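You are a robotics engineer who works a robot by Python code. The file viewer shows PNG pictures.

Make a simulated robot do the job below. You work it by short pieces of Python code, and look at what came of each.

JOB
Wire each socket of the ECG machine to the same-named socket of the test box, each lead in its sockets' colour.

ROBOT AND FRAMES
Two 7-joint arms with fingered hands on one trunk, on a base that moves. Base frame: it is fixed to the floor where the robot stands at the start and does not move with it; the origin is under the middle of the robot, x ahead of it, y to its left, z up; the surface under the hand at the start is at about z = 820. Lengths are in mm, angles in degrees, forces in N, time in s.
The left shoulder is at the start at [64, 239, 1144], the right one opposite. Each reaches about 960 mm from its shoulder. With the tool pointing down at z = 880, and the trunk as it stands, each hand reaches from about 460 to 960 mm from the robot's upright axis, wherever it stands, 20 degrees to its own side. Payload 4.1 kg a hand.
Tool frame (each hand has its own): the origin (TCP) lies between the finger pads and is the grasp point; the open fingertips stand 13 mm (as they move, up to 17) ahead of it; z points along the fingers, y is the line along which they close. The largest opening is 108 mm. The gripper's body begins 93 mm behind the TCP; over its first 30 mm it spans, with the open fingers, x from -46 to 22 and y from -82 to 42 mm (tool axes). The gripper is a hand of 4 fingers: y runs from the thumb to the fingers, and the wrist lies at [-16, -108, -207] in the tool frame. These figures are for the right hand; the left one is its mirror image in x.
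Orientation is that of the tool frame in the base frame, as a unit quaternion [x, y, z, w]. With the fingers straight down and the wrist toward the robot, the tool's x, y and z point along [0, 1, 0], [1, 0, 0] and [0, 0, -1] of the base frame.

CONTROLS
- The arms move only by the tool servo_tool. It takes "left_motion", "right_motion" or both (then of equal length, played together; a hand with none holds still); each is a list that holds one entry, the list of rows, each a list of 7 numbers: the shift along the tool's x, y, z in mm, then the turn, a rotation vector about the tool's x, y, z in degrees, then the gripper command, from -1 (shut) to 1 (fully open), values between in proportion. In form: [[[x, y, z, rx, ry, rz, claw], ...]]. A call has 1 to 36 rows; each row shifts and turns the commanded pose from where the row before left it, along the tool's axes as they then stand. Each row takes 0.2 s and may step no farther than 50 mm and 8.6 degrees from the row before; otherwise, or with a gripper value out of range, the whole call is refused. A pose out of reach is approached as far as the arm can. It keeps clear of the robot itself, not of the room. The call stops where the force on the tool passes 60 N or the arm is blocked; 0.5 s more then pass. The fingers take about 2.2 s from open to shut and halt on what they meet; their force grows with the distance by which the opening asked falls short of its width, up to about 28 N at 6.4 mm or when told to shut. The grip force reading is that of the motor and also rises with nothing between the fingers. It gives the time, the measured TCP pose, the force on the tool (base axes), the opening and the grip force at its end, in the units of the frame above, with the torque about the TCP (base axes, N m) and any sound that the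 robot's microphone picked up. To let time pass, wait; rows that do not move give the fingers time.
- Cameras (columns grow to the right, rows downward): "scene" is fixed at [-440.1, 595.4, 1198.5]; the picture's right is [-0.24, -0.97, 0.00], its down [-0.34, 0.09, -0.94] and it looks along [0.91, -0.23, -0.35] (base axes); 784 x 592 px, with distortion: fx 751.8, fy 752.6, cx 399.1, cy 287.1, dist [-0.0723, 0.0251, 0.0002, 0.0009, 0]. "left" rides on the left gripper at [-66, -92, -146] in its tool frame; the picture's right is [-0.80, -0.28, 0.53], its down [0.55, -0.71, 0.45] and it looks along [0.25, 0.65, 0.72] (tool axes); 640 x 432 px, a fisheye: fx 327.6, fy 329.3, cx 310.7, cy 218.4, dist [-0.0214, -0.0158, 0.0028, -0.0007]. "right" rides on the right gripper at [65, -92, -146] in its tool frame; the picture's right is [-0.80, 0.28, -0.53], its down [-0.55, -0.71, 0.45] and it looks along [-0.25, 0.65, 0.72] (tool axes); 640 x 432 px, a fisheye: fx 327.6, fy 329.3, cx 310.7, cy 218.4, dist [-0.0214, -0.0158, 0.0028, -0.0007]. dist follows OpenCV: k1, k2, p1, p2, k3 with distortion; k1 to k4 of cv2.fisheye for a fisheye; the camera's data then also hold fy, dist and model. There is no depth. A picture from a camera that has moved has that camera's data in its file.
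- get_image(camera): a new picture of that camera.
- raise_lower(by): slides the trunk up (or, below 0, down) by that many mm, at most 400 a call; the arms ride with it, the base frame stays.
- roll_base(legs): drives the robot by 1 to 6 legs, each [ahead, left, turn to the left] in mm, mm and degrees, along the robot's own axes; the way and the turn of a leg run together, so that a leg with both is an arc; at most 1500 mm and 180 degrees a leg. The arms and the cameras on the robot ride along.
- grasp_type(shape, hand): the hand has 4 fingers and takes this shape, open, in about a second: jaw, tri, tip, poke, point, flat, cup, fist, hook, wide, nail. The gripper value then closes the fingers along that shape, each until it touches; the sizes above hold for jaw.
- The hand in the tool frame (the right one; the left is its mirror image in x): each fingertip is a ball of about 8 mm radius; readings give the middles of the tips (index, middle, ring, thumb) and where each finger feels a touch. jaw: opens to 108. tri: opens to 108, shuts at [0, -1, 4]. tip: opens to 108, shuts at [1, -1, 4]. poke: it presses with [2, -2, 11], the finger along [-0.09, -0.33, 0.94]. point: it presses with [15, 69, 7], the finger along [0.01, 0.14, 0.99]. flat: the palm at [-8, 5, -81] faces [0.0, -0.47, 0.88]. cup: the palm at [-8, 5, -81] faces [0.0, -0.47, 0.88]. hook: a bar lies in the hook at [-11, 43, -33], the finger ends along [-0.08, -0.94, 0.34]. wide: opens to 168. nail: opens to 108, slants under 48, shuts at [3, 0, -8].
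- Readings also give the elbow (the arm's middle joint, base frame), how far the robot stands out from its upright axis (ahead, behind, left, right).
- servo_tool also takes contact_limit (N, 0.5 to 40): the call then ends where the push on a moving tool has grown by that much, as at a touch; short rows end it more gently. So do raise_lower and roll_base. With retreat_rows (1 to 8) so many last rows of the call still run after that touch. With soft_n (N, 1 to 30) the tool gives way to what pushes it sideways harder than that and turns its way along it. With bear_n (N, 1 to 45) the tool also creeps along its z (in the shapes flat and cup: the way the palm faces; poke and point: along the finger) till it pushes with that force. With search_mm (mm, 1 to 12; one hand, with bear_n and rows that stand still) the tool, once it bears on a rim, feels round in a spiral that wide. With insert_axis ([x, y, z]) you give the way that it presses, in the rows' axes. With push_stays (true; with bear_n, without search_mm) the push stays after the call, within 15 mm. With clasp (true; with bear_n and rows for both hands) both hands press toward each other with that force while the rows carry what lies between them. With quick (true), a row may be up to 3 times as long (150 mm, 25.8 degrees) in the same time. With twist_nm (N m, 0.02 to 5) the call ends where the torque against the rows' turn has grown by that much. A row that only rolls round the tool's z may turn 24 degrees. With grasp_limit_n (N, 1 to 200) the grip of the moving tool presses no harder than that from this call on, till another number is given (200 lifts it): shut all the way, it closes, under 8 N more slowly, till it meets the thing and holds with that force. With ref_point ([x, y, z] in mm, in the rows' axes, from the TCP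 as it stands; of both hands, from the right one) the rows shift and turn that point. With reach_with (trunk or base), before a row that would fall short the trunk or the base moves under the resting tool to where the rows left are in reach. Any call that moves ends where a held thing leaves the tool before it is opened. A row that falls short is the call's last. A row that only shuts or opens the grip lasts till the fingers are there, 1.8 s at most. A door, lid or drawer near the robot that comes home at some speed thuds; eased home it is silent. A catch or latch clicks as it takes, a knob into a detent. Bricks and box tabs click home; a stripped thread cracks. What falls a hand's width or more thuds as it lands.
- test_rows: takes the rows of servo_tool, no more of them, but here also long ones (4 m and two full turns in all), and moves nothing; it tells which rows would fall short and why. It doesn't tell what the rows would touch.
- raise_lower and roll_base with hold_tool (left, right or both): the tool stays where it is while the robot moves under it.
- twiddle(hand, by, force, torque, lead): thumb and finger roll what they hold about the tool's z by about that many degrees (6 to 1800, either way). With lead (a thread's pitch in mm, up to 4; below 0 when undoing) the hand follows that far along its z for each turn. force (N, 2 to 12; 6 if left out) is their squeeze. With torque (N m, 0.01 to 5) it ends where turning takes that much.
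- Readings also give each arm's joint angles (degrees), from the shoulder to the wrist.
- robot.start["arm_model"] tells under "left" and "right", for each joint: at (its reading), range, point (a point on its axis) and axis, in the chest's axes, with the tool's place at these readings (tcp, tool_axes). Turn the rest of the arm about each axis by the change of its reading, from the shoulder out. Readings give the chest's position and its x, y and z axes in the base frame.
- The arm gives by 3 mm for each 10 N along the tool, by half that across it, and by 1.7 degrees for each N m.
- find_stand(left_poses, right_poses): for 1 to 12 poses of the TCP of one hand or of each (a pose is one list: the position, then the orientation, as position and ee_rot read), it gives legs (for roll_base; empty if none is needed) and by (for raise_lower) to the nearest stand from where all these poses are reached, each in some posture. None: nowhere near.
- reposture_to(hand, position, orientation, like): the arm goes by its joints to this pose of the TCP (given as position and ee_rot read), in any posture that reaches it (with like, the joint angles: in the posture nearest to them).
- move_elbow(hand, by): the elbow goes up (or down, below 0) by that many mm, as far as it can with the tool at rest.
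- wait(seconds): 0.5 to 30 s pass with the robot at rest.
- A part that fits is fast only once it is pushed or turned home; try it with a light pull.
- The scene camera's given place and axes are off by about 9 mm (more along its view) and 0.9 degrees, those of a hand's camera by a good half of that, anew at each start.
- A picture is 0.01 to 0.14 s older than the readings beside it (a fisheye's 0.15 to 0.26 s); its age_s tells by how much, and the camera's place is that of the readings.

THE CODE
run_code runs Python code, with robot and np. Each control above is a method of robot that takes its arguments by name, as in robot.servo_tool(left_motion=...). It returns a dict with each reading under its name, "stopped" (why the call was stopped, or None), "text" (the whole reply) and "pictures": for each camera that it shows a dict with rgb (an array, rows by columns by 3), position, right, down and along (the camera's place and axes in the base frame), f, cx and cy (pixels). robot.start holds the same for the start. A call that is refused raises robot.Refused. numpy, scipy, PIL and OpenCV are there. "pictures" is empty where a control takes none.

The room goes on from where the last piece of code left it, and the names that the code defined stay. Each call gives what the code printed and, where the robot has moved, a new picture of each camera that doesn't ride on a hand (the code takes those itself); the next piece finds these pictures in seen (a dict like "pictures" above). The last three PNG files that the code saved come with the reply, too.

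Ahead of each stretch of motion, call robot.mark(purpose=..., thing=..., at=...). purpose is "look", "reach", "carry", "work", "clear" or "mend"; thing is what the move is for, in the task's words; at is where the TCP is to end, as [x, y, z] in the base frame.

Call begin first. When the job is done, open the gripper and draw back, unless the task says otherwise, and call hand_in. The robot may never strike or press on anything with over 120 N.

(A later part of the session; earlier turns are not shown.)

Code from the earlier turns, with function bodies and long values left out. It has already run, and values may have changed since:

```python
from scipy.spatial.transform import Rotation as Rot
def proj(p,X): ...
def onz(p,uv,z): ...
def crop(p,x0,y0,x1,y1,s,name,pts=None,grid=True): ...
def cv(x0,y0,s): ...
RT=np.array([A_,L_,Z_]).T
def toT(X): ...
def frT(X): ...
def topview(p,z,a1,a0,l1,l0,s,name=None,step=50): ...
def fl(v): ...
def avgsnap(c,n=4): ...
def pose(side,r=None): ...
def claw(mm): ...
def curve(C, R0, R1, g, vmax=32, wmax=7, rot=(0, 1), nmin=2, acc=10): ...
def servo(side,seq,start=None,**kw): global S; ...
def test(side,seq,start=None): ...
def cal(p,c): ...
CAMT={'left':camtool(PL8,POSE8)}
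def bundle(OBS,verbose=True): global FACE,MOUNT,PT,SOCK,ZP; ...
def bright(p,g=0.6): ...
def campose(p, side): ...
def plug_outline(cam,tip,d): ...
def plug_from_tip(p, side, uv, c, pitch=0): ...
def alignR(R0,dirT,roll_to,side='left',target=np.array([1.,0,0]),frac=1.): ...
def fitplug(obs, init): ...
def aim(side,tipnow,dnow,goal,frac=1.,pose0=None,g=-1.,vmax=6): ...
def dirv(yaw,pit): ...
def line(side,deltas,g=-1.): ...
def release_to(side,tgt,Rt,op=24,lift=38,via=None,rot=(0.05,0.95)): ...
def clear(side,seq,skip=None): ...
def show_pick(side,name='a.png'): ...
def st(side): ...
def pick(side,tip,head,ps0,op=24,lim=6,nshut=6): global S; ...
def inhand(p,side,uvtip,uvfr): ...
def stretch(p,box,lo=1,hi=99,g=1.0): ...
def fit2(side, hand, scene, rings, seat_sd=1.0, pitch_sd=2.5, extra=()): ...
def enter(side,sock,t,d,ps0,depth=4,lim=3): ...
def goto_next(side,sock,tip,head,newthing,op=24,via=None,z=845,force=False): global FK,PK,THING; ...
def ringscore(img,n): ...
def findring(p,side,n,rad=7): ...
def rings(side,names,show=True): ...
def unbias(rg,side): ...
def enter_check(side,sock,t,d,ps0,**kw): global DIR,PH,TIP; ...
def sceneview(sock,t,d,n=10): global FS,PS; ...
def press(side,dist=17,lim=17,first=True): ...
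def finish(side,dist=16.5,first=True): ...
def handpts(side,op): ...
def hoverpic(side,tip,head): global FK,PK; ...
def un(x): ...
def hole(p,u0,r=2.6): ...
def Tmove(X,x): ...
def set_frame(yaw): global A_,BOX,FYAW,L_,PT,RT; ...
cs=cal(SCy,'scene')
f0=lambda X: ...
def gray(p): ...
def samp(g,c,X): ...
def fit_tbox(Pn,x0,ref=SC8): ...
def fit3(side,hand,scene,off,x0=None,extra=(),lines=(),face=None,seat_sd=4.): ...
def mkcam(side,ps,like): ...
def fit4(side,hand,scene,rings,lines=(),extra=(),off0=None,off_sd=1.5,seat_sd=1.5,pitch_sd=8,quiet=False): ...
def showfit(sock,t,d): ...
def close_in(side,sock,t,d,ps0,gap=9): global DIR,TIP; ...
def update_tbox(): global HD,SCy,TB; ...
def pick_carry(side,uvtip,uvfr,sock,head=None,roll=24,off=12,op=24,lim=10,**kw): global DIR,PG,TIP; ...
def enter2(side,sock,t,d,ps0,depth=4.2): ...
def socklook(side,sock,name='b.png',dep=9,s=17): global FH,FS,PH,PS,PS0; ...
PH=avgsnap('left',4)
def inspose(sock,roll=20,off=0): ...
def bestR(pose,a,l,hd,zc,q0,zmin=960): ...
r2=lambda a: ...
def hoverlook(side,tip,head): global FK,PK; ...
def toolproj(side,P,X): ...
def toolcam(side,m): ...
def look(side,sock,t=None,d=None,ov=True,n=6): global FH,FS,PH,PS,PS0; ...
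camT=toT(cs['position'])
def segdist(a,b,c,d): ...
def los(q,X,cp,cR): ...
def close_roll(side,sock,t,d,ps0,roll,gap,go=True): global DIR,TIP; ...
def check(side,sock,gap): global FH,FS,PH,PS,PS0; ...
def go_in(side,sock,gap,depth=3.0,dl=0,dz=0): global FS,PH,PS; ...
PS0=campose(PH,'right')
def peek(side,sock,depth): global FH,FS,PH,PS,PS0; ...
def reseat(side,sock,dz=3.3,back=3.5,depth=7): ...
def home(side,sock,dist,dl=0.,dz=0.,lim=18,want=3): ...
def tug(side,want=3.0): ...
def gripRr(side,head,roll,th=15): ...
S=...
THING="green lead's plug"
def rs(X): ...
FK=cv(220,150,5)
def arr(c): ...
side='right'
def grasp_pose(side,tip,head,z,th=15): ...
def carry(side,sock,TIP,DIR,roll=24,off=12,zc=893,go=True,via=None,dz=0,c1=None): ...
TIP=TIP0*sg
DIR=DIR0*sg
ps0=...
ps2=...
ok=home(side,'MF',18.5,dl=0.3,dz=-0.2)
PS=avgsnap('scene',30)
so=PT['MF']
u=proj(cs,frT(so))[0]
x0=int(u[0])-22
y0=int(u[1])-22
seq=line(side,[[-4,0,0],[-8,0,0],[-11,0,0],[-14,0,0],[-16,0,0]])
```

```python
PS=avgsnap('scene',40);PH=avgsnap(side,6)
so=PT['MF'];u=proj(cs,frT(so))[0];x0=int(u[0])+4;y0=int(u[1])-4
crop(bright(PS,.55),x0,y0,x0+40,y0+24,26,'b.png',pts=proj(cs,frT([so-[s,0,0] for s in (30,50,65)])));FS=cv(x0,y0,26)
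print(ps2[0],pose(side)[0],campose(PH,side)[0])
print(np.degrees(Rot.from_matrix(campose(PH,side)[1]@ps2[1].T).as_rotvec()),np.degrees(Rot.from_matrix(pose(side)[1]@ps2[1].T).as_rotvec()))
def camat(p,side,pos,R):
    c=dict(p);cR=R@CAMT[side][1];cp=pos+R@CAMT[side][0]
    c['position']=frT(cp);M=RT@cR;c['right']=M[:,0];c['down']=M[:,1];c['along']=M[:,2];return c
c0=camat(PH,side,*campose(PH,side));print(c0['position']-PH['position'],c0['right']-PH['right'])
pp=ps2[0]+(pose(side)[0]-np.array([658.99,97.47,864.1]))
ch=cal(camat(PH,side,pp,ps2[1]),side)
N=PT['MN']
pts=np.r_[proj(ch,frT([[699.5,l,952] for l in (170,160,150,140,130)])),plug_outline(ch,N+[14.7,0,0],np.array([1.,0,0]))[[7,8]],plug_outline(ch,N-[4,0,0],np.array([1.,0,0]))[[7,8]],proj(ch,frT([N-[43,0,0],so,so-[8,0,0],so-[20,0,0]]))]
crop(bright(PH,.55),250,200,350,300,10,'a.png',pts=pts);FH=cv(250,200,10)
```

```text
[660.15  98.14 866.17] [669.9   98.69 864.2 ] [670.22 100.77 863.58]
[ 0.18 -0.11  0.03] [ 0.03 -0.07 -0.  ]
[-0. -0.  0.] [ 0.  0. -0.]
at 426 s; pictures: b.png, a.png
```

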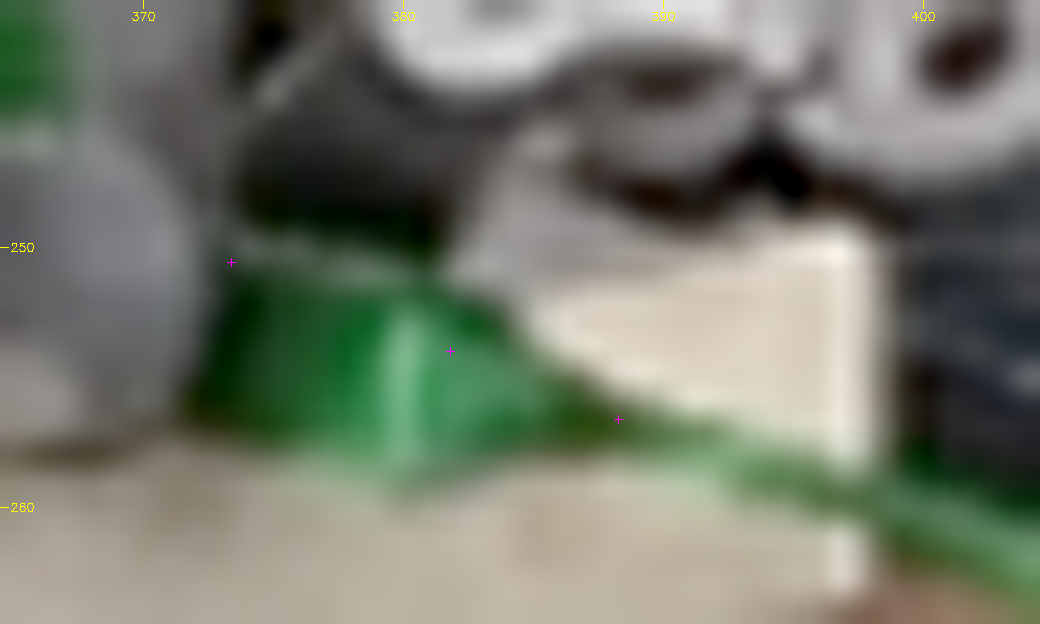

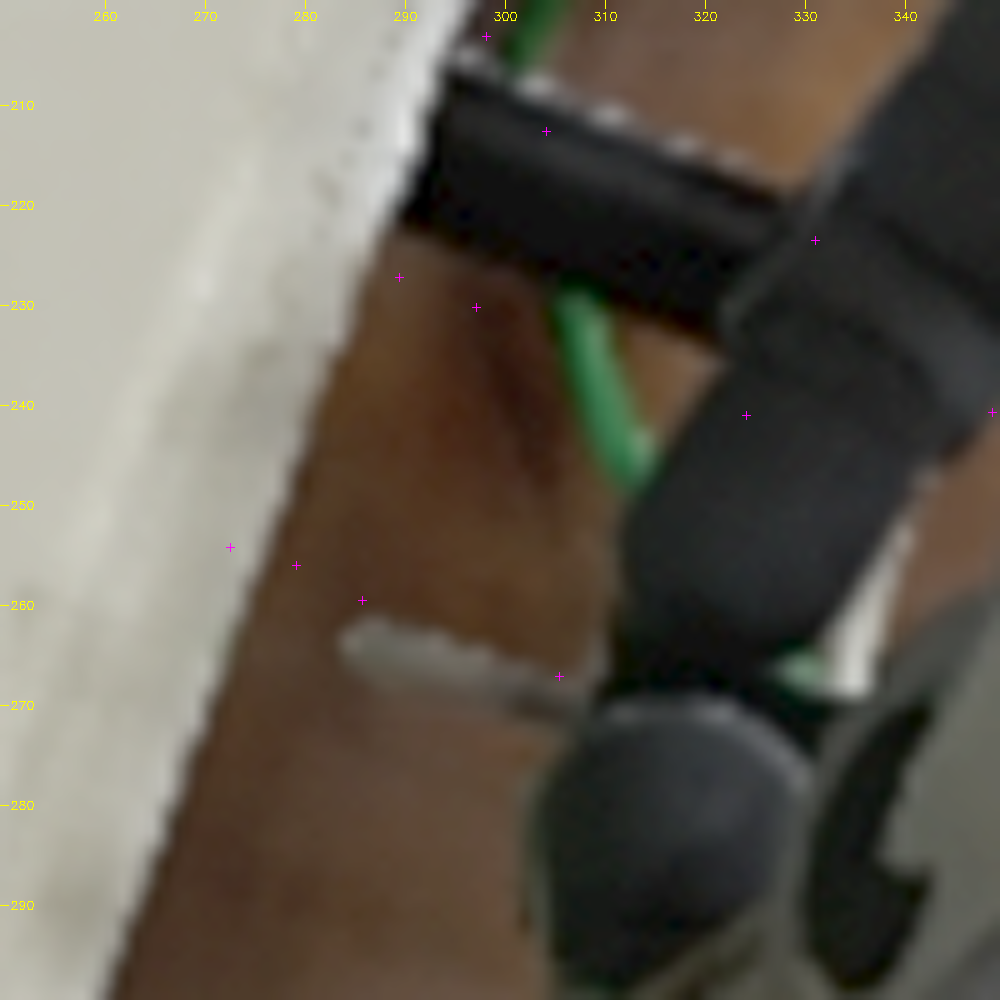

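```python
def edge_off(ch,uv,axis_pt,r=6):
    # signed distance (mm) of the ray through uv from an A-parallel axis, and the lateral direction
    x=toT(onz(ch,np.array(uv,float),868.3)[0]);o=toT(ch['position']);v=(x-o)/np.linalg.norm(x-o)
    n=np.cross([1,0,0],v);n/=np.linalg.norm(n)
    if n[1]<0:n=-n
    return round((o-axis_pt)@n,2),n.round(2),round(x[0],1)
c1_=cal(camat(PH,side,ps0[0],ps0[1]),side);c2_=cal(camat(PH,side,ps2[0],ps2[1]),side)
print('look1',[edge_off(c1_,u,N) for u in [(278.9,210),(290,214),(296,215.8)]])
print('look2',[edge_off(c2_,u,N) for u in [(273.3,215.8),(290,224),(308.3,231.7)]])
print('now low',[edge_off(ch,u,N) for u in [FH(410,228),FH(560,290),FH(715,352)]])
print('now up',[edge_off(ch,u,N) for u in [FH(450,55),FH(610,110),FH(790,190)]])
print('pin now',[edge_off(ch,u,so) for u in [FH(345,640),FH(560,700)]])
print({k:v for k,v in PT.items() if k[0]=='M'})
crop(bright(PH,.6),200,60,420,240,5,'a.png',pts=proj(ch,frT([N,N-[28,0,0],N-[43,0,0]])))
```

```text
look1 [(np.float64(4.75), array([ 0.  ,  0.92, -0.38]), np.float64(683.0)), (np.float64(4.4), array([ 0.  ,  0.92, -0.38]), np.float64(675.9)), (np.float64(4.01), array([ 0.  ,  0.92, -0.38]), np.float64(672.1))]
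look2 [(np.float64(2.39), array([ 0.  ,  0.69, -0.73]), np.float64(696.8)), (np.float64(3.25), array([ 0.  ,  0.69, -0.72]), np.float64(685.2)), (np.float64(3.46), array([ 0.  ,  0.69, -0.72]), np.float64(672.8))]
now low [(np.float64(2.92), array([ 0.  ,  0.69, -0.73]), np.float64(696.1)), (np.float64(3.02), array([ 0.  ,  0.69, -0.73]), np.float64(685.9)), (np.float64(3.02), array([ 0.  ,  0.69, -0.73]), np.float64(675.3))]
now up [(np.float64(-8.2), array([ 0.  ,  0.65, -0.76]), np.float64(697.5)), (np.float64(-8.78), array([ 0.  ,  0.64, -0.77]), np.float64(686.2)), (np.float64(-8.38), array([ 0.  ,  0.65, -0.76]), np.float64(673.0))]
pin now [(np.float64(2.47), array([ 0.  ,  0.77, -0.64]), np.float64(691.7)), (np.float64(1.23), array([ 0.  ,  0.77, -0.64]), np.float64(679.2))]
{'MC1': array([699.54, 371.05, 868.27]), 'MC2': array([699.54, 337.04, 868.27]), 'MC3': array([699.54, 303.03, 868.27]), 'MC4': array([699.54, 269.03, 868.27]), 'MC5': array([699.54, 235.02, 868.27]), 'MC6': array([699.54, 201.01, 868.27]), 'MR': array([699.54, 167.  , 868.27]), 'ML': array([699.54, 132.99, 868.27]), 'MF': array([699.54,  98.99, 868.27]), 'MN': array([699.54,  64.98, 868.27])}
at 426 s; pictures: a.png
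```

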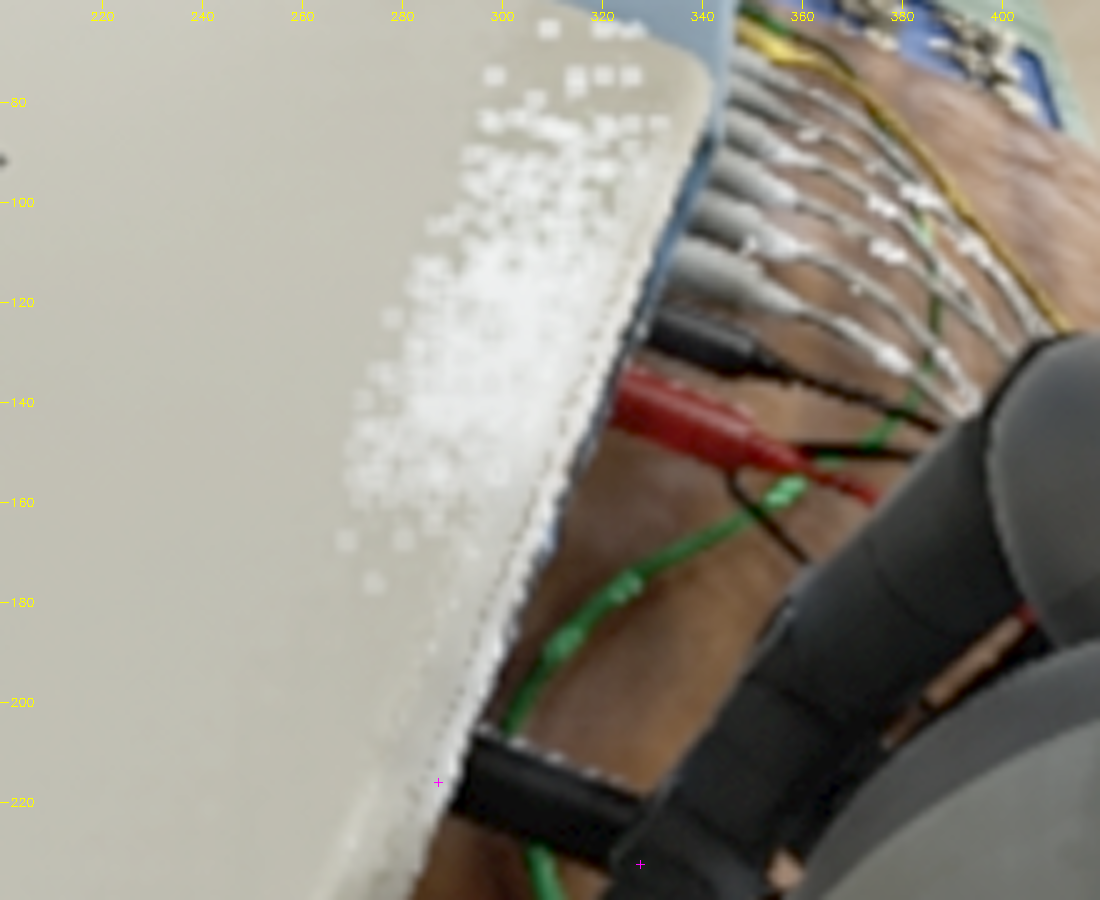

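```python
robot.mark(purpose="work",thing=THING+" into socket F of the ECG machine",at=fl(frT(pose(side)[0]+[14,-2.5,3])))
seq=line(side,[[0,-1.2,2.5],[0.5,-2.5,5],[0.5,-2.5,5]])
servo(side,seq,grasp_limit_n=11);st(side)
def look2(side,sock,gap,pp=None):
    global PS,PH,FS,FH,CH
    PS=avgsnap('scene',30);PH=avgsnap(side,4);so=PT[sock]
    u=proj(cs,frT(so))[0];k=cs['f']/np.linalg.norm(so-camT)/0.68;x0=int(u[0])+2;y0=int(u[1])-5
    crop(bright(PS,.55),x0,y0,x0+int(42*k),y0+int(26*k),int(24/k),'b.png',pts=proj(cs,frT([so-[s+gap,0,0] for s in (14.7,28,42.5,57.5,70)])));FS=cv(x0,y0,int(24/k))
    p,R=pose(side);CH=cal(camat(PH,side,p,R),side)
    crop(bright(PH,.55),240,195,340,295,10,'a.png');FH=cv(240,195,10)
look2(side,'MF',7.3)
```

```text
t 426.3 stop None T [671.16  95.85 869.2 ] F [0.11 0.5  0.5 ] gap 5.5 gf 5.2 q [  6.  23.  30.  64. -31. -83. 118.] elb [ 271.  209. 1078.] chest z 1419.2
   err [ 0.76 -0.35  0.  ] [0. 0. 0.]
   tips [3.3, 9.4, -7.0] [2.1, -12.3, -9.1] touch [[2.9, 4.8, -5.1], None, None, [-1.2, -5.6, -3.0]] []
at 426 s; pictures: scene, b.png, a.png
```

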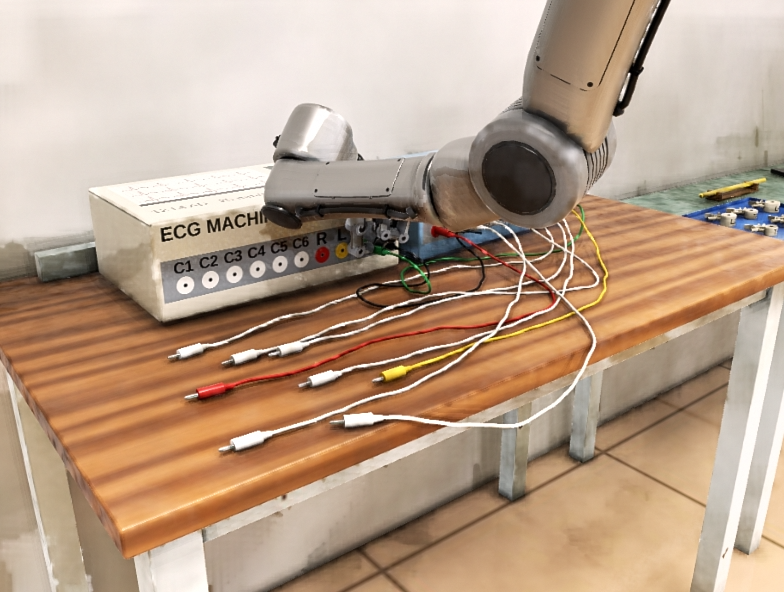

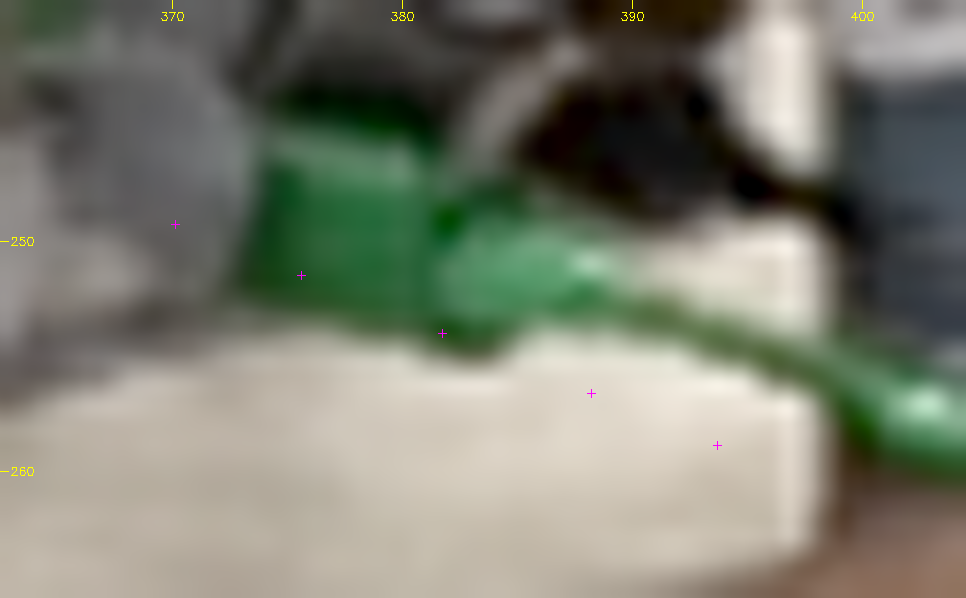

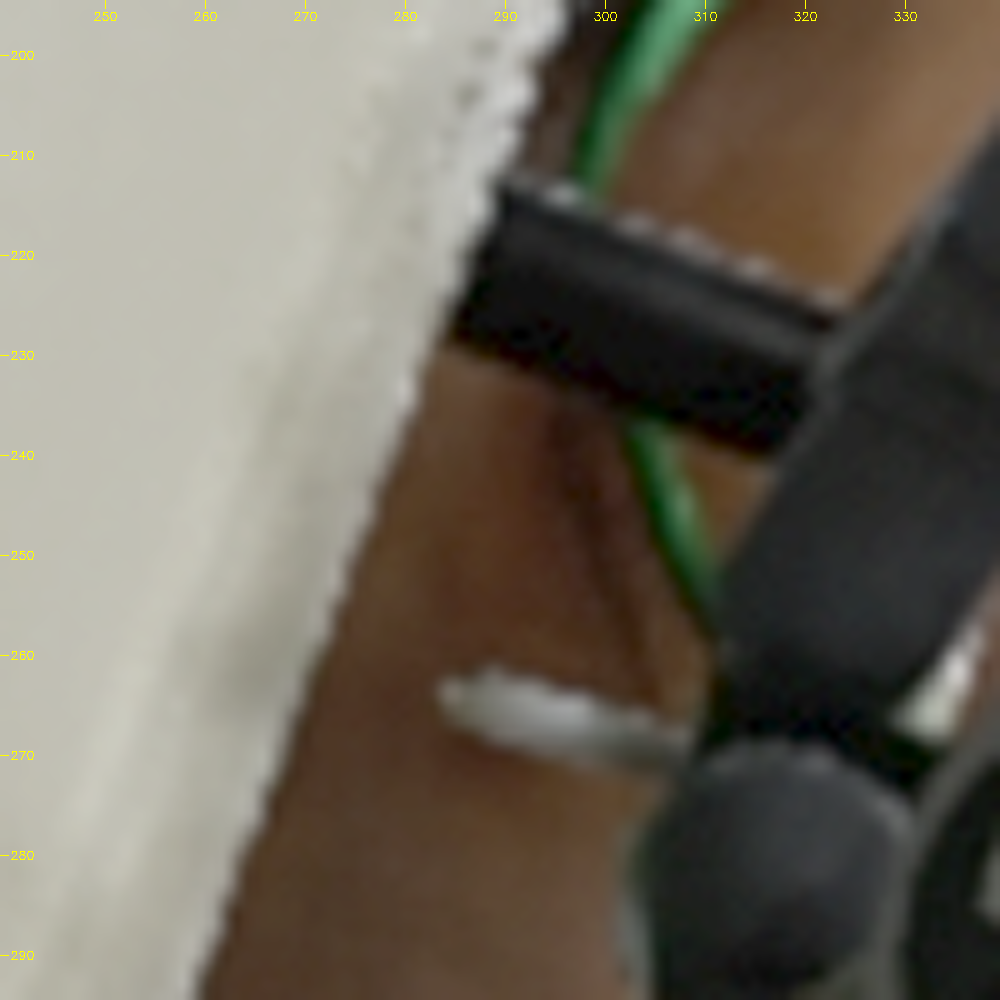

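```python
lo=[edge_off(CH,u,N)[0] for u in [FH(455,345),FH(620,405),FH(770,460)]]
up=[edge_off(CH,u,N)[0] for u in [FH(505,172),FH(680,232),FH(835,298)]]
pn=[edge_off(CH,u,so) for u in [FH(445,692),FH(530,714),FH(680,752)]]
print(lo,up,(np.mean(lo)+np.mean(up))/2,pn)
g=PS['rgb'].astype(float);lum=g.mean(2);gr=(g[...,1]-(g[...,0]+g[...,2])/2)
np.set_printoptions(linewidth=250)
print('x',np.arange(372,398))
for y in range(242,259):print(y,lum[y,372:398].round().astype(int))
for y in range(242,259):print(y,gr[y,372:398].round().astype(int))
print(proj(cs,frT([so-[s+7,0,0] for s in (0,14.7,42.5,57.5)])))
```

```text
[np.float64(3.59), np.float64(3.24), np.float64(2.97)] [np.float64(-7.74), np.float64(-8.35), np.float64(-8.15)] -2.4066666666666663 [(np.float64(-2.02), array([ 0.  ,  0.77, -0.64]), np.float64(691.6)), (np.float64(-2.6), array([ 0.  ,  0.77, -0.64]), np.float64(686.6)), (np.float64(-3.66), array([ 0.  ,  0.77, -0.64]), np.float64(677.6))]
x [372 373 374 375 376 377 378 379 380 381 382 383 384 385 386 387 388 389 390 391 392 393 394 395 396 397]
242 [ 32  17  10  20  12  10  10  11  16  22  20  17  16  23  36  69  39  15  13  14  14  35  99 133 181 202]
243 [ 35  11  14  10   3   4   4   6   7  11  11  14  35  55  53  26  11   9   5   5   3  15  69 130 181 197]
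244 [ 57  27  11   3   1   1   1   1   1   3   6  25  56  60  33   3   0   1   0   2   2   0  36 127 187 201]
245 [ 58  46  28  19  15  11   7   4   3   1  10  37  60  31   5   1   0   1   1   2   4   1  16  82 171 204]
246 [ 62  60  34  43  45  43  39  32  32   9  18  41  40   9   0   1   1   1   2   2   2   2   2  20  76 151]
247 [58 56 19 15 35 43 52 54 60 30 33 34 26 10  5  2  1  0  2  3  3  3  2  0 14 54]
248 [44 45 14 10 21 27 31 34 36 27 26 15 10 10 25 15  7  2  2  8  8 10 12  0  1  3]
249 [39 30  8 12 18 22 25 26 29 21  8 18 26 23 35 35 34 24 12 12 20 50 70 49 60 55]
250 [ 41  20   8  12  21  26  26  27  31  22  19  46  47  62  77  72  61  64  63  69  86 102 151 177 198 192]
251 [ 38  14   8  12  19  23  23  23  26  24  43  55  63  71  70  82 137 120 109 136 161 174 190 187 180 194]
252 [ 28  14  10  12  15  18  22  24  27  24  42  50  51  55  60  60  47  73 100 109 132 170 183 181 176 191]
253 [ 33  37  28  26  25  25  23  23  26  22  31  45  46  46  52  39  43  47  44  41  59 106 122 146 172 189]
254 [ 54  61  62  74  83  77  54  44  43  27  12  19  26  60 111 115  98 105  76  62  56  46  45  66  92 114]
255 [ 96 113 124 126 134 140 146 144 143  91  63  45  68 143 184 193 184 187 179 174 164  97  60  48  31  42]
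256 [115 119 128 133 137 149 162 170 181 180 182 183 185 182 180 186 190 191 198 203 209 208 206 166  74  49]
257 [120 123 135 141 144 154 162 167 173 172 177 181 183 177 177 183 185 185 194 203 208 203 202 205 195 187]
258 [132 131 133 139 151 160 161 160 163 162 163 167 173 171 174 185 186 185 186 193 196 189 188 186 181 189]
242 [ 0  0  2  1  1  1  1  1  0  0  0  0  0  0  0  0 -1  0  0  0 -1 -1  0  0  1  2]
243 [ 0  1  1  2  2  2  2  0  0  0  0  0  0  0  0  0  0  0  0  0 -1  0  0  0  2  2]
244 [0 2 4 6 2 3 2 3 2 2 0 0 0 0 0 0 0 0 0 0 0 0 0 0 2 3]
245 [ 1  4  8 12 14 14 14 12  8  3  3  2  1  1  0 -1  0  0  0  0  0  0  0  1  2  4]
246 [ 2  6 13 20 24 26 26 25 21 16 10  6  4  2  0 -1  0  0  0  0  0  0  0  1  2  4]
247 [ 2  6 14 22 29 34 36 36 33 26 18 12  9  6  2  0  0  0  0  0  0  0  0  0  2  3]
248 [ 1  5 14 22 30 36 39 40 37 31 25 20 16 13  8  5  2  0  0  0  0  0  0  0 -1  0]
249 [ 2  6 13 22 30 34 38 39 38 32 25 28 28 26 23 16 11  6  2  0  0  0  0  2  2  2]
250 [ 4  8 15 22 29 33 37 38 36 33 34 38 42 44 42 37 30 20 10  4  1  1  2  2  2  2]
251 [ 4 10 16 22 28 32 36 36 34 34 38 46 52 56 56 53 47 36 21 11  6  6  5  4  4  3]
252 [ 6 10 16 20 25 29 32 34 33 32 38 46 52 54 56 54 50 42 30 20 16 13 11  9  6  4]
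253 [ 6  8 12 16 20 23 27 29 29 30 32 39 42 44 43 42 40 38 32 28 25 24 22 18 15 11]
254 [ 2  4  6  8 11 14 18 20 21 22 24 26 28 27 26 24 24 24 24 25 26 28 27 24 22 20]
255 [ 2  2  4  4  5  7  8 10 12 13 14 14 14 13 12 10 10 12 13 15 16 20 22 22 23 24]
256 [ 2  1  2  2  2  4  4  4  6  6  6  5  6  5  6  4  5  4  6  6  8  8 10 12 15 18]
257 [2 2 2 2 2 2 2 3 4 3 3 4 4 3 4 3 3 3 3 2 2 4 4 4 6 9]
258 [2 2 2 2 2 2 2 2 2 2 3 4 4 4 4 4 4 4 2 3 3 2 2 3 4 3]
[[364.02 246.78]
 [369.99 249.21]
 [381.62 253.93]
 [388.08 256.56]]
at 426 s; pictures: none, as the robot has not moved
```

```python
P0=PH
seq=line(side,[[2,0,0.4],[4,0,0.6],[6,0,0.6],[8,0,0.6],[9.5,0,0.5],[11,0,0.1],[12.2,0,-0.5]])
servo(side,seq,contact_limit=3);st(side)
look2(side,'MF',-4.8)
```

```text
t 428.3 stop stopped in row 7 (right hand): the force on the tool changed by as much as was asked; the commanded pose now lies on the row's line, as far along as the tool got T [681.1   95.86 868.3 ] F [ 0.38 -0.38  0.3 ] gap 5.6 gf 7.2 q [  7.  24.  30.  61. -30. -82. 118.] elb [ 282.  211. 1086.] chest z 1419.2
   err [-2.26  0.01 -0.4 ] [-0.12  0.04  0.09]
   tips [3.0, 9.1, -6.8] [2.1, -12.3, -9.1] touch [[-0.9, 4.9, -3.9], None, None, [-1.6, -6.2, -2.4]] []
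at 428 s; pictures: scene, b.png, a.png
```

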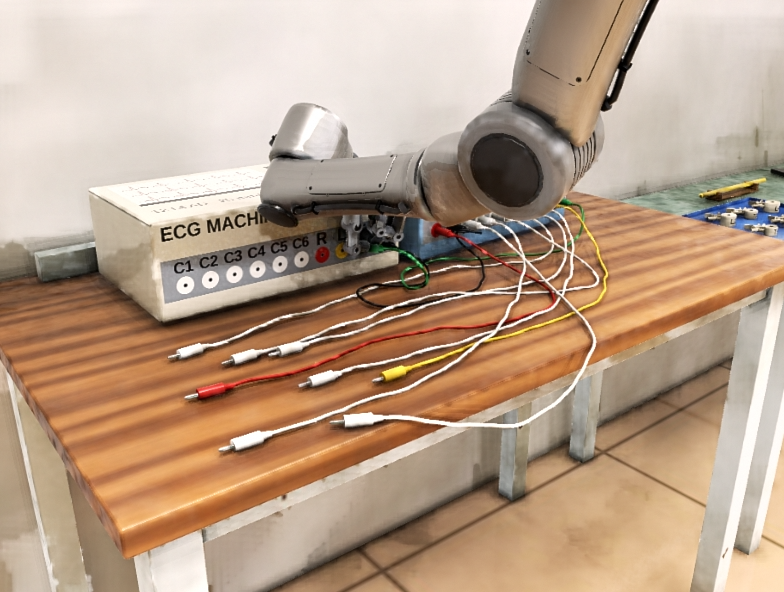

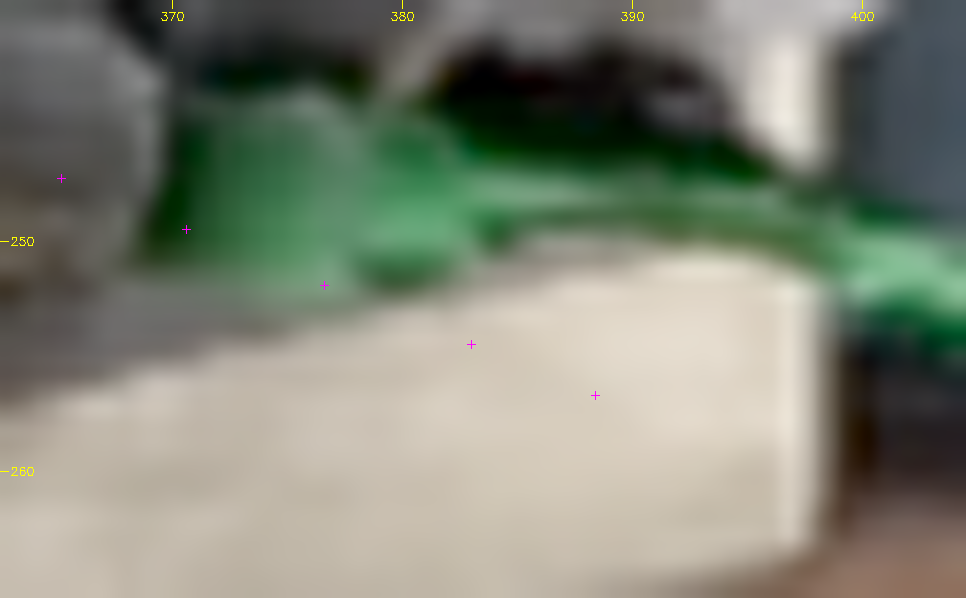

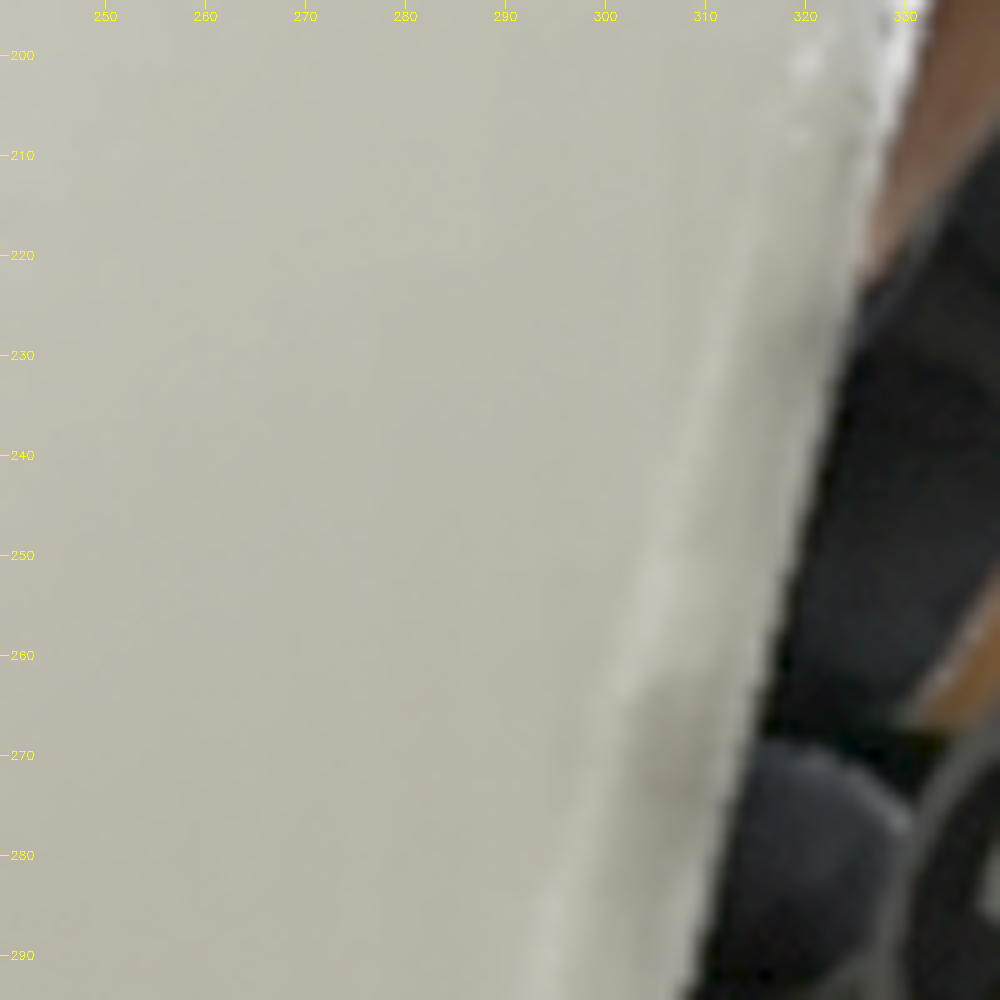

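```python
PS=avgsnap('scene',50)
g=PS['rgb'].astype(float);lum=g.mean(2);gr=(g[...,1]-(g[...,0]+g[...,2])/2)
print('x  ',np.arange(366,394))
for y in range(240,256):print(y,lum[y,366:394].round().astype(int))
for x in range(369,394):
    w=np.clip(gr[240:256,x]-3,0,None);print(x,round((w*np.arange(240,256)).sum()/w.sum(),2),end='; ')
print(proj(cs,frT([so+[2.3-s,0,0] for s in (0,2.3,14.7,42.5,57.5)])))
crop(bright(PS,.6),345,228,405,264,17,'b.png',pts=proj(cs,frT([so+[2.3-s,0,0] for s in (0,14.7,42.5,57.5)])))
```

```text
x   [366 367 368 369 370 371 372 373 374 375 376 377 378 379 380 381 382 383 384 385 386 387 388 389 390 391 392 393]
240 [37 19  2  7 20 33 24 21 18 19 23 26 29 30 29 39 67 82 67 64 64 59 56 49 54 62 66 80]
241 [66 45 16  3 15 20 14 13  9 10 15 20 23 27 37 52 61 48 36 56 63 60 38 28 40 55 68 85]
242 [55 55 57 21 11  9  4  4  2  2  4  5  8 24 49 59 24  6  3 18 21 21  9  3  9 18 28 59]
243 [47 50 69 67 18  7  2  1  2  4 10  3  3 24 56 36  4  0  0  0  1  1  1  1  5  6  5 19]
244 [44 45 56 48 17 17 17 16 26 39 56 36 17 33 28  9  1  0  0  0  2  2  1  2  2 17 30 26]
245 [34 34 42 54 10  7 15 22 30 33 43 54 43 35 28 26 11  2  1  1  1  1  1  1  1  4 12 15]
246 [32 30 34 45  6  5 14 18 24 29 38 52 51 33 23 24 29 11  6  4  3  2  2  2  2  2  2  3]
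247 [28 29 33 40  5  6 15 21 27 33 42 49 51 45 38 34 40 42 41 35 28 24 16 16 19 19  9 11]
248 [24 31 33 22  3  8 17 25 31 37 47 56 55 51 51 52 55 66 76 81 80 75 59 46 36 36 35 47]
249 [37 40 42  9  3 11 20 29 38 46 57 62 63 67 72 73 70 50 33 37 36 31 33 33 32 27 27 35]
250 [38 44 35  8  7 14 22 31 41 49 59 62 63 72 71 72 74 61 26 45 78 87 86 76 76 63 54 65]
251 [ 38  40  28  19  20  27  34  42  51  59  69  76  48  35  34  37  52  80  75  80  86  98 105 105 122 150 170 177]
252 [ 26  40  51  48  48  49  52  56  65  73  79  81  63  36  32  47  70  93 108 119 134 163 175 174 171 175 180 181]
253 [ 38  49  54  54  54  54  54  55  61  67  69  71  78  94 109 122 121 145 159 171 176 177 180 182 182 184 187 188]
254 [ 40  52  55  53  53  55  60  59  62  79 104 113 123 139 153 158 155 158 160 166 175 178 182 188 191 192 193 193]
255 [ 47  53  59  64  68  80 108 116 121 130 139 141 146 150 152 156 156 159 160 163 167 176 181 187 190 192 193 192]
369 250.1; 370 249.5; 371 248.85; 372 248.71; 373 248.7; 374 248.77; 375 248.87; 376 248.96; 377 248.89; 378 248.67; 379 248.41; 380 248.41; 381 248.47; 382 248.57; 383 248.52; 384 248.37; 385 248.19; 386 248.18; 387 248.16; 388 248.37; 389 248.44; 390 248.44; 391 248.52; 392 248.64; 393 248.73; [[360.3  245.27]
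 [361.22 245.64]
 [366.2  247.67]
 [377.68 252.33]
 [384.06 254.93]]
at 428 s; pictures: b.png
```

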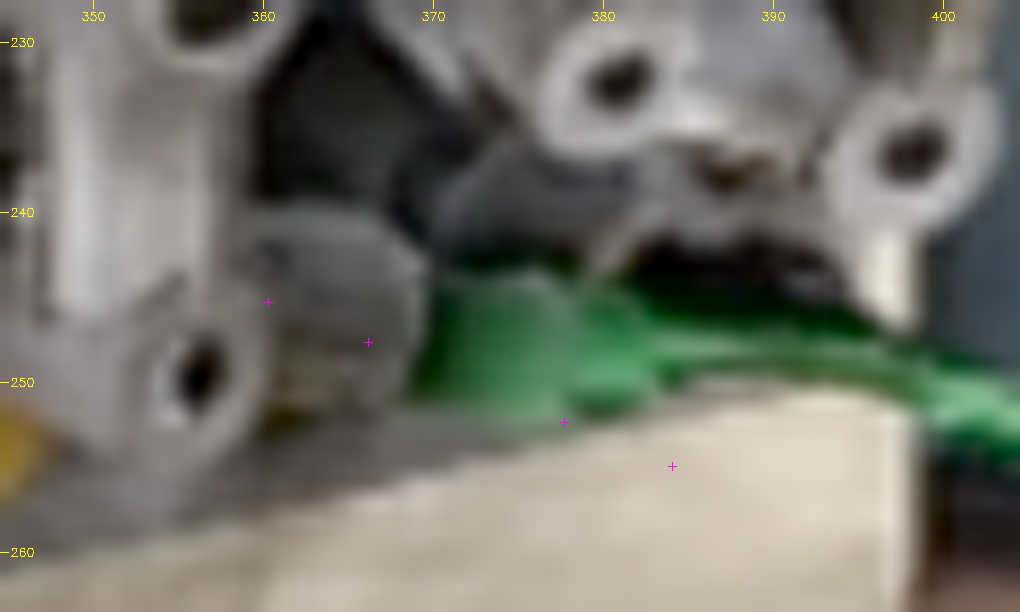

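```python
topview(PS,821.5,720,440,420,-80,2.4,'b.png')
topview(cal(P0,side),821.5,720,500,330,-60,2.8,'a.png');
```

```text
at 428 s; pictures: b.png, a.png
```

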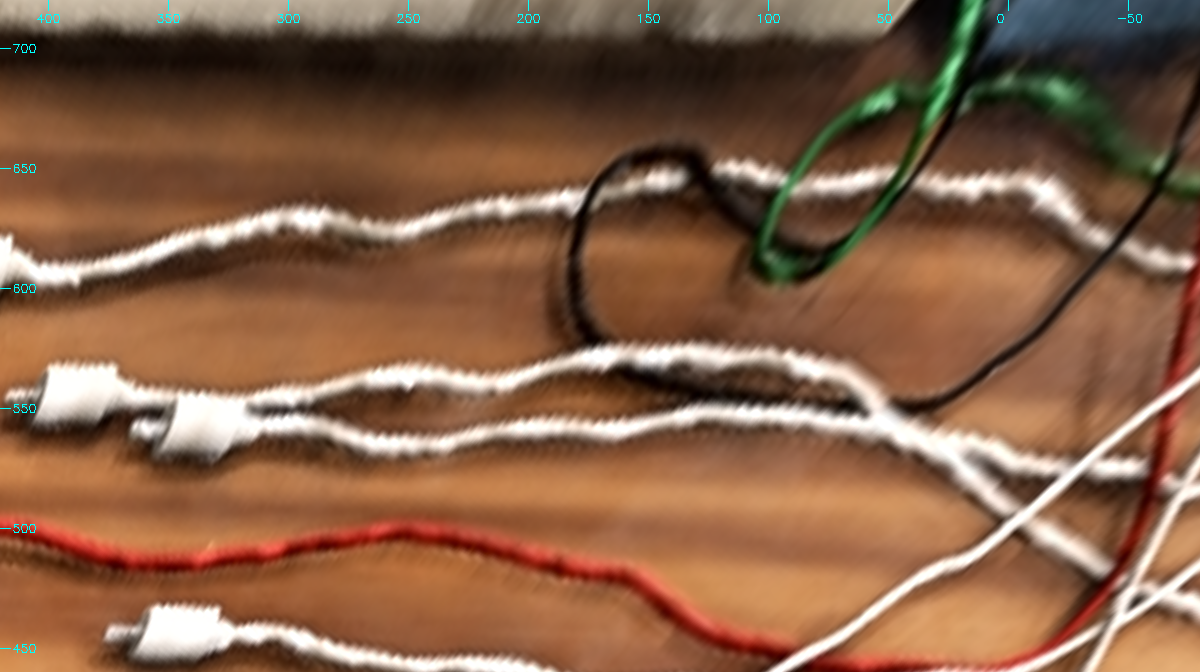

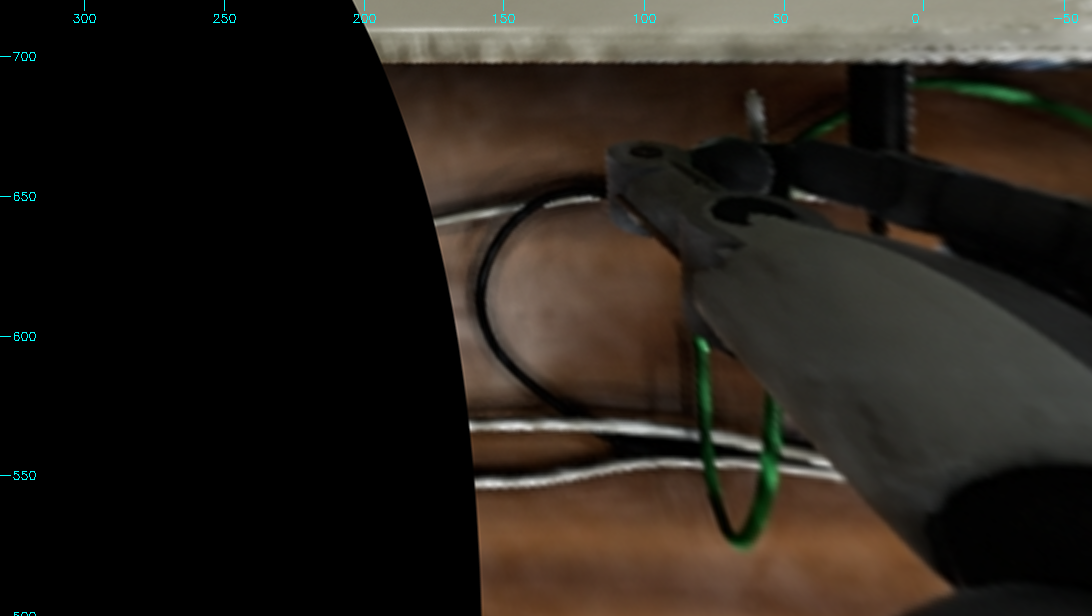

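```python
p0,R0=pose(side)
head=45;tipn=np.array([614,262,825.6])
Rs=gripRr(side,head,0);ps=tipn-dirv(head,0)*21.5;ps[2]=824.5
seq=[(p0+[-4,0,0],R0,-1.),(p0+[-11,0.5,0.5],R0,-1.),(p0+[-21,2,1],R0,-1.)]
b=seq[-1][0]
seq+=curve([b,b+[-50,15,8],ps+[0,-15,55],ps],R0,Rs,-1.,vmax=22,wmax=5,rot=(0.1,0.9),acc=6)
print(len(seq),clear(side,seq),test(side,seq).split('\n')[0])
robot.mark(purpose="mend",thing=THING+", laid on the table for a fresh grip",at=fl(frT(ps)))
servo(side,seq,grasp_limit_n=8);st(side)
PH=avgsnap(side,2);crop(bright(PH,.7),220,200,400,330,5,'a.png')
```

```text
19 {'box': (np.float64(12.6), 'tIP1', 0), 'plug': (np.float64(8.5), 'itip', 0, 'MN')} every row is in reach
t 432.4 stop None T [598.72 246.25 826.6 ] F [-0.19 -0.68  2.5 ] gap 3.8 gf 3.7 q [-10.  15.  15.  88. -18. -63.  90.] elb [ 153.  166. 1051.] chest z 1419.3
   err [-0.07 -0.54  2.1 ] [ 0.01  0.21 -0.01]
   tips [3.1, 9.8, -8.1] [1.6, -11.0, -9.6] touch [[0.0, 5.2, -2.9], None, None, [-1.8, -6.7, -2.4]] []
at 433 s; pictures: scene, a.png
```

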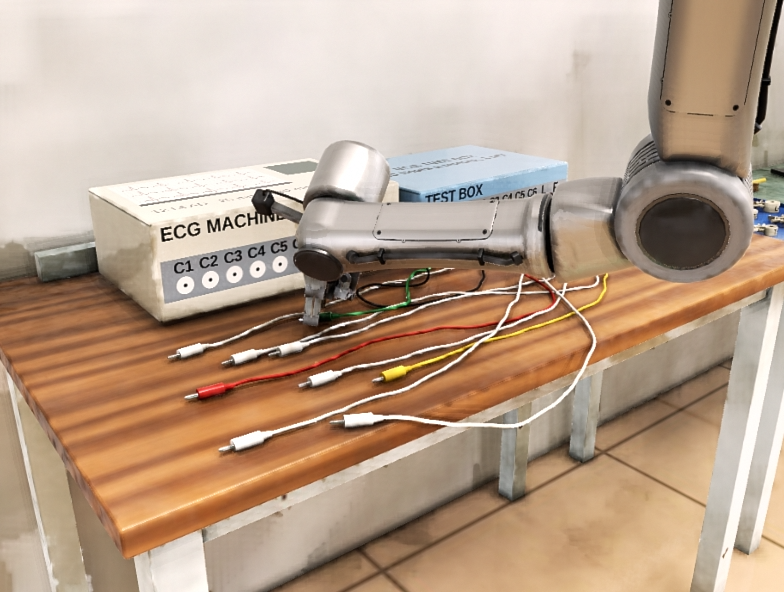

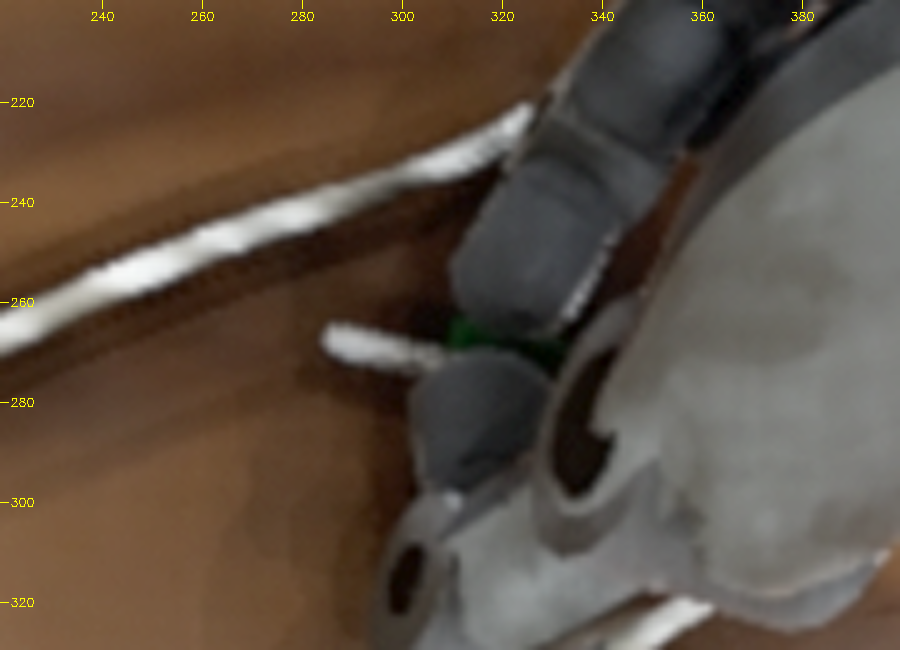

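```python
p0,R0=pose(side);g=claw(24)
tgt,Rp=grasp_pose(side,tipn,head,843)
seq=[(p0,R0,g)]*3+[(p0+(tgt-p0)*f,R0,g) for f in (0.2,0.55,0.85,1)]
servo(side,seq);st(side)
hoverlook(side,tipn,head)
SCx=avgsnap('scene',4);crop(bright(SCx,.8),280,250,480,350,5,'b.png');
```

```text
t 435.4 stop None T [591.21 239.83 843.5 ] F [-0.28 -0.64 -0.1 ] gap 24.7 gf 0.1 q [-12.  15.  16.  93. -17. -66.  88.] elb [ 143.  158. 1054.] chest z 1419.3
   err [0.36 0.98 0.5 ] [ 0.13 -0.09  0.  ]
   tips [2.3, 19.9, -8.3] [0.1, -20.6, -9.0] touch None []
at 435 s; pictures: scene, a.png, b.png
```

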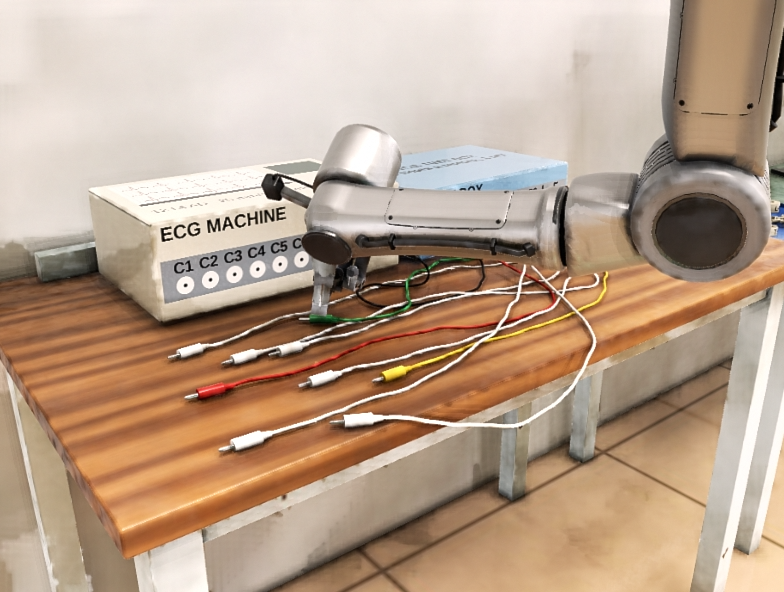

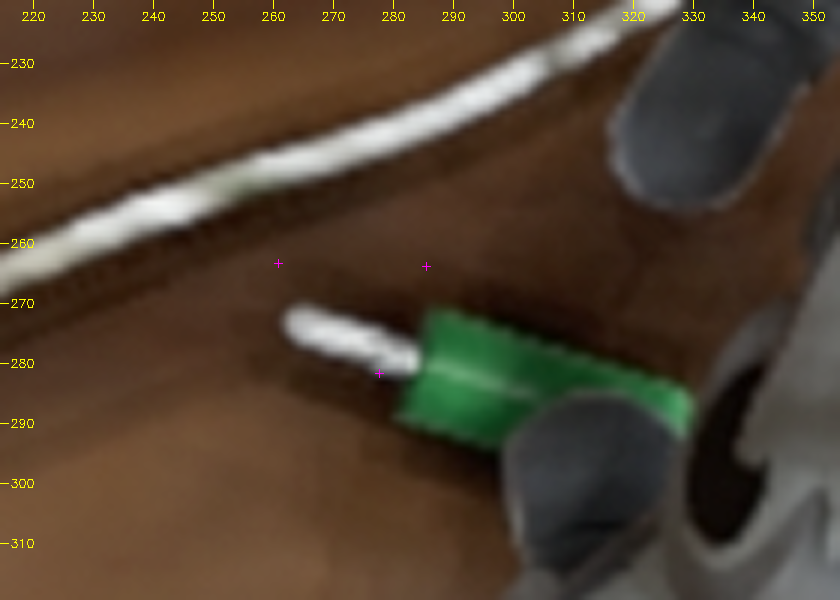

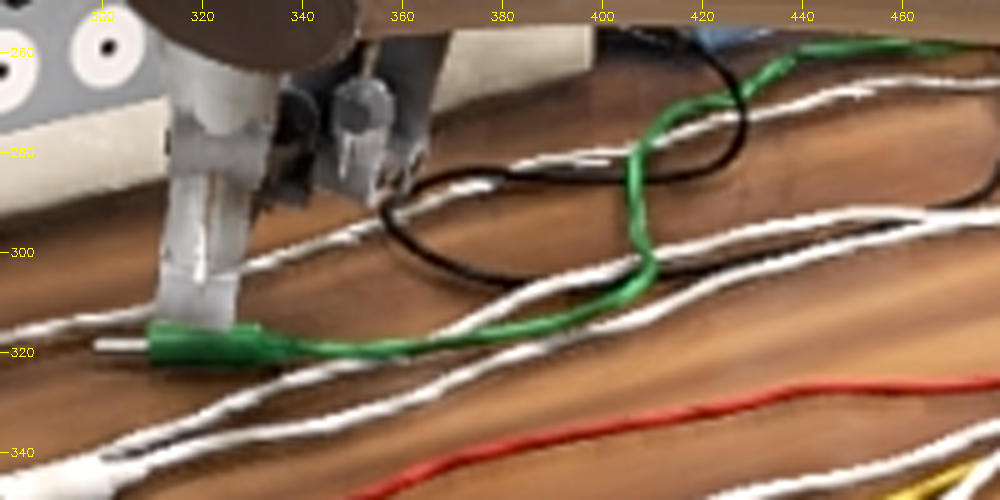

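```python
def look(side,sock,t=None,d=None,ov=True,n=24):
    global PH,PS,FH,FS,PS0
    PH=avgsnap(side,4);PS=avgsnap('scene',n);PS0=campose(PH,side)
    p,R=pose(side)
    if t is None:t=p+R@TIP;d=R@DIR
    crop(bright(PH,.55),225,180,335,290,9,'a.png');FH=cv(225,180,9)
    so=PT[sock];u=proj(cs,frT(so))[0];k=cs['f']/np.linalg.norm(so-camT)/0.68;x0=int(u[0])-4;y0=int(u[1])-10;s=int(20/k)
    crop(bright(PS,.55),x0,y0,x0+int(52*k),y0+int(32*k),s,'b.png',pts=np.r_[plug_outline(cs,t,d)[:3],proj(cs,frT([t-d*42.5,t-d*57.5,t-d*70,so]))] if ov else None);FS=cv(x0,y0,s)
    print('predicted socket - tip',so-t,d)
pick_carry('right',FK(284,320),FK(416,362),'MF',roll=-17,off=18,dz=5,lim=6,via=[470,120,905],c1=[520,225,900])
```

```text
[607.83 264.   825.6 ] [599.29 252.8  825.6 ] 52.688949677313865
t 436.6 stop None T [587.99 240.69 821.5 ] F [-0.31  0.03 -0.3 ] gap 24.7 gf 0.1 q [-14.  17.  13.  90. -14. -58.  85.] elb [ 141.  141. 1062.] chest z 1419.2
   err [-0.37  2.25  0.  ] [-0.14  0.15  0.15]
t 439.0 stop None T [587.59 238.79 819.4 ] F [-0.44 -0.25  3.1 ] gap 8.1 gf 5.4 q [-14.  17.  14.  90. -14. -58.  85.] elb [ 145.  139. 1059.] chest z 1419.2
   tips [3.2, 10.0, -7.6] [1.0, -13.6, -8.6] touch [[2.5, 5.5, -5.5], None, None, [0.8, -6.2, -8.5]] []
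20 {'box': (np.float64(39.8), 'tIP1', 19), 'plug': (np.float64(9.0), 'iDIP', 19, 'MN')} every row is in reach
t 444.0 stop None T [649.77 100.85 873.  ] F [ 0.9  -0.18 -0.4 ] gap 7.3 gf 6.0 q [  0.  24.  38.  79.  -4. -86. 108.] elb [ 249.  168. 1078.] chest z 1419.1
   err [0.13 0.37 1.22] [-0.26  0.04  0.19]
   tips [3.2, 10.0, -7.6] [2.1, -12.3, -9.6] touch [[2.0, 5.8, -6.1], None, None, [1.4, -5.8, -6.7]] []
predicted socket - tip [17.86 -0.48 -6.21] [ 1.  0. -0.]
at 444 s; pictures: scene, c.png, a.png, b.png
```

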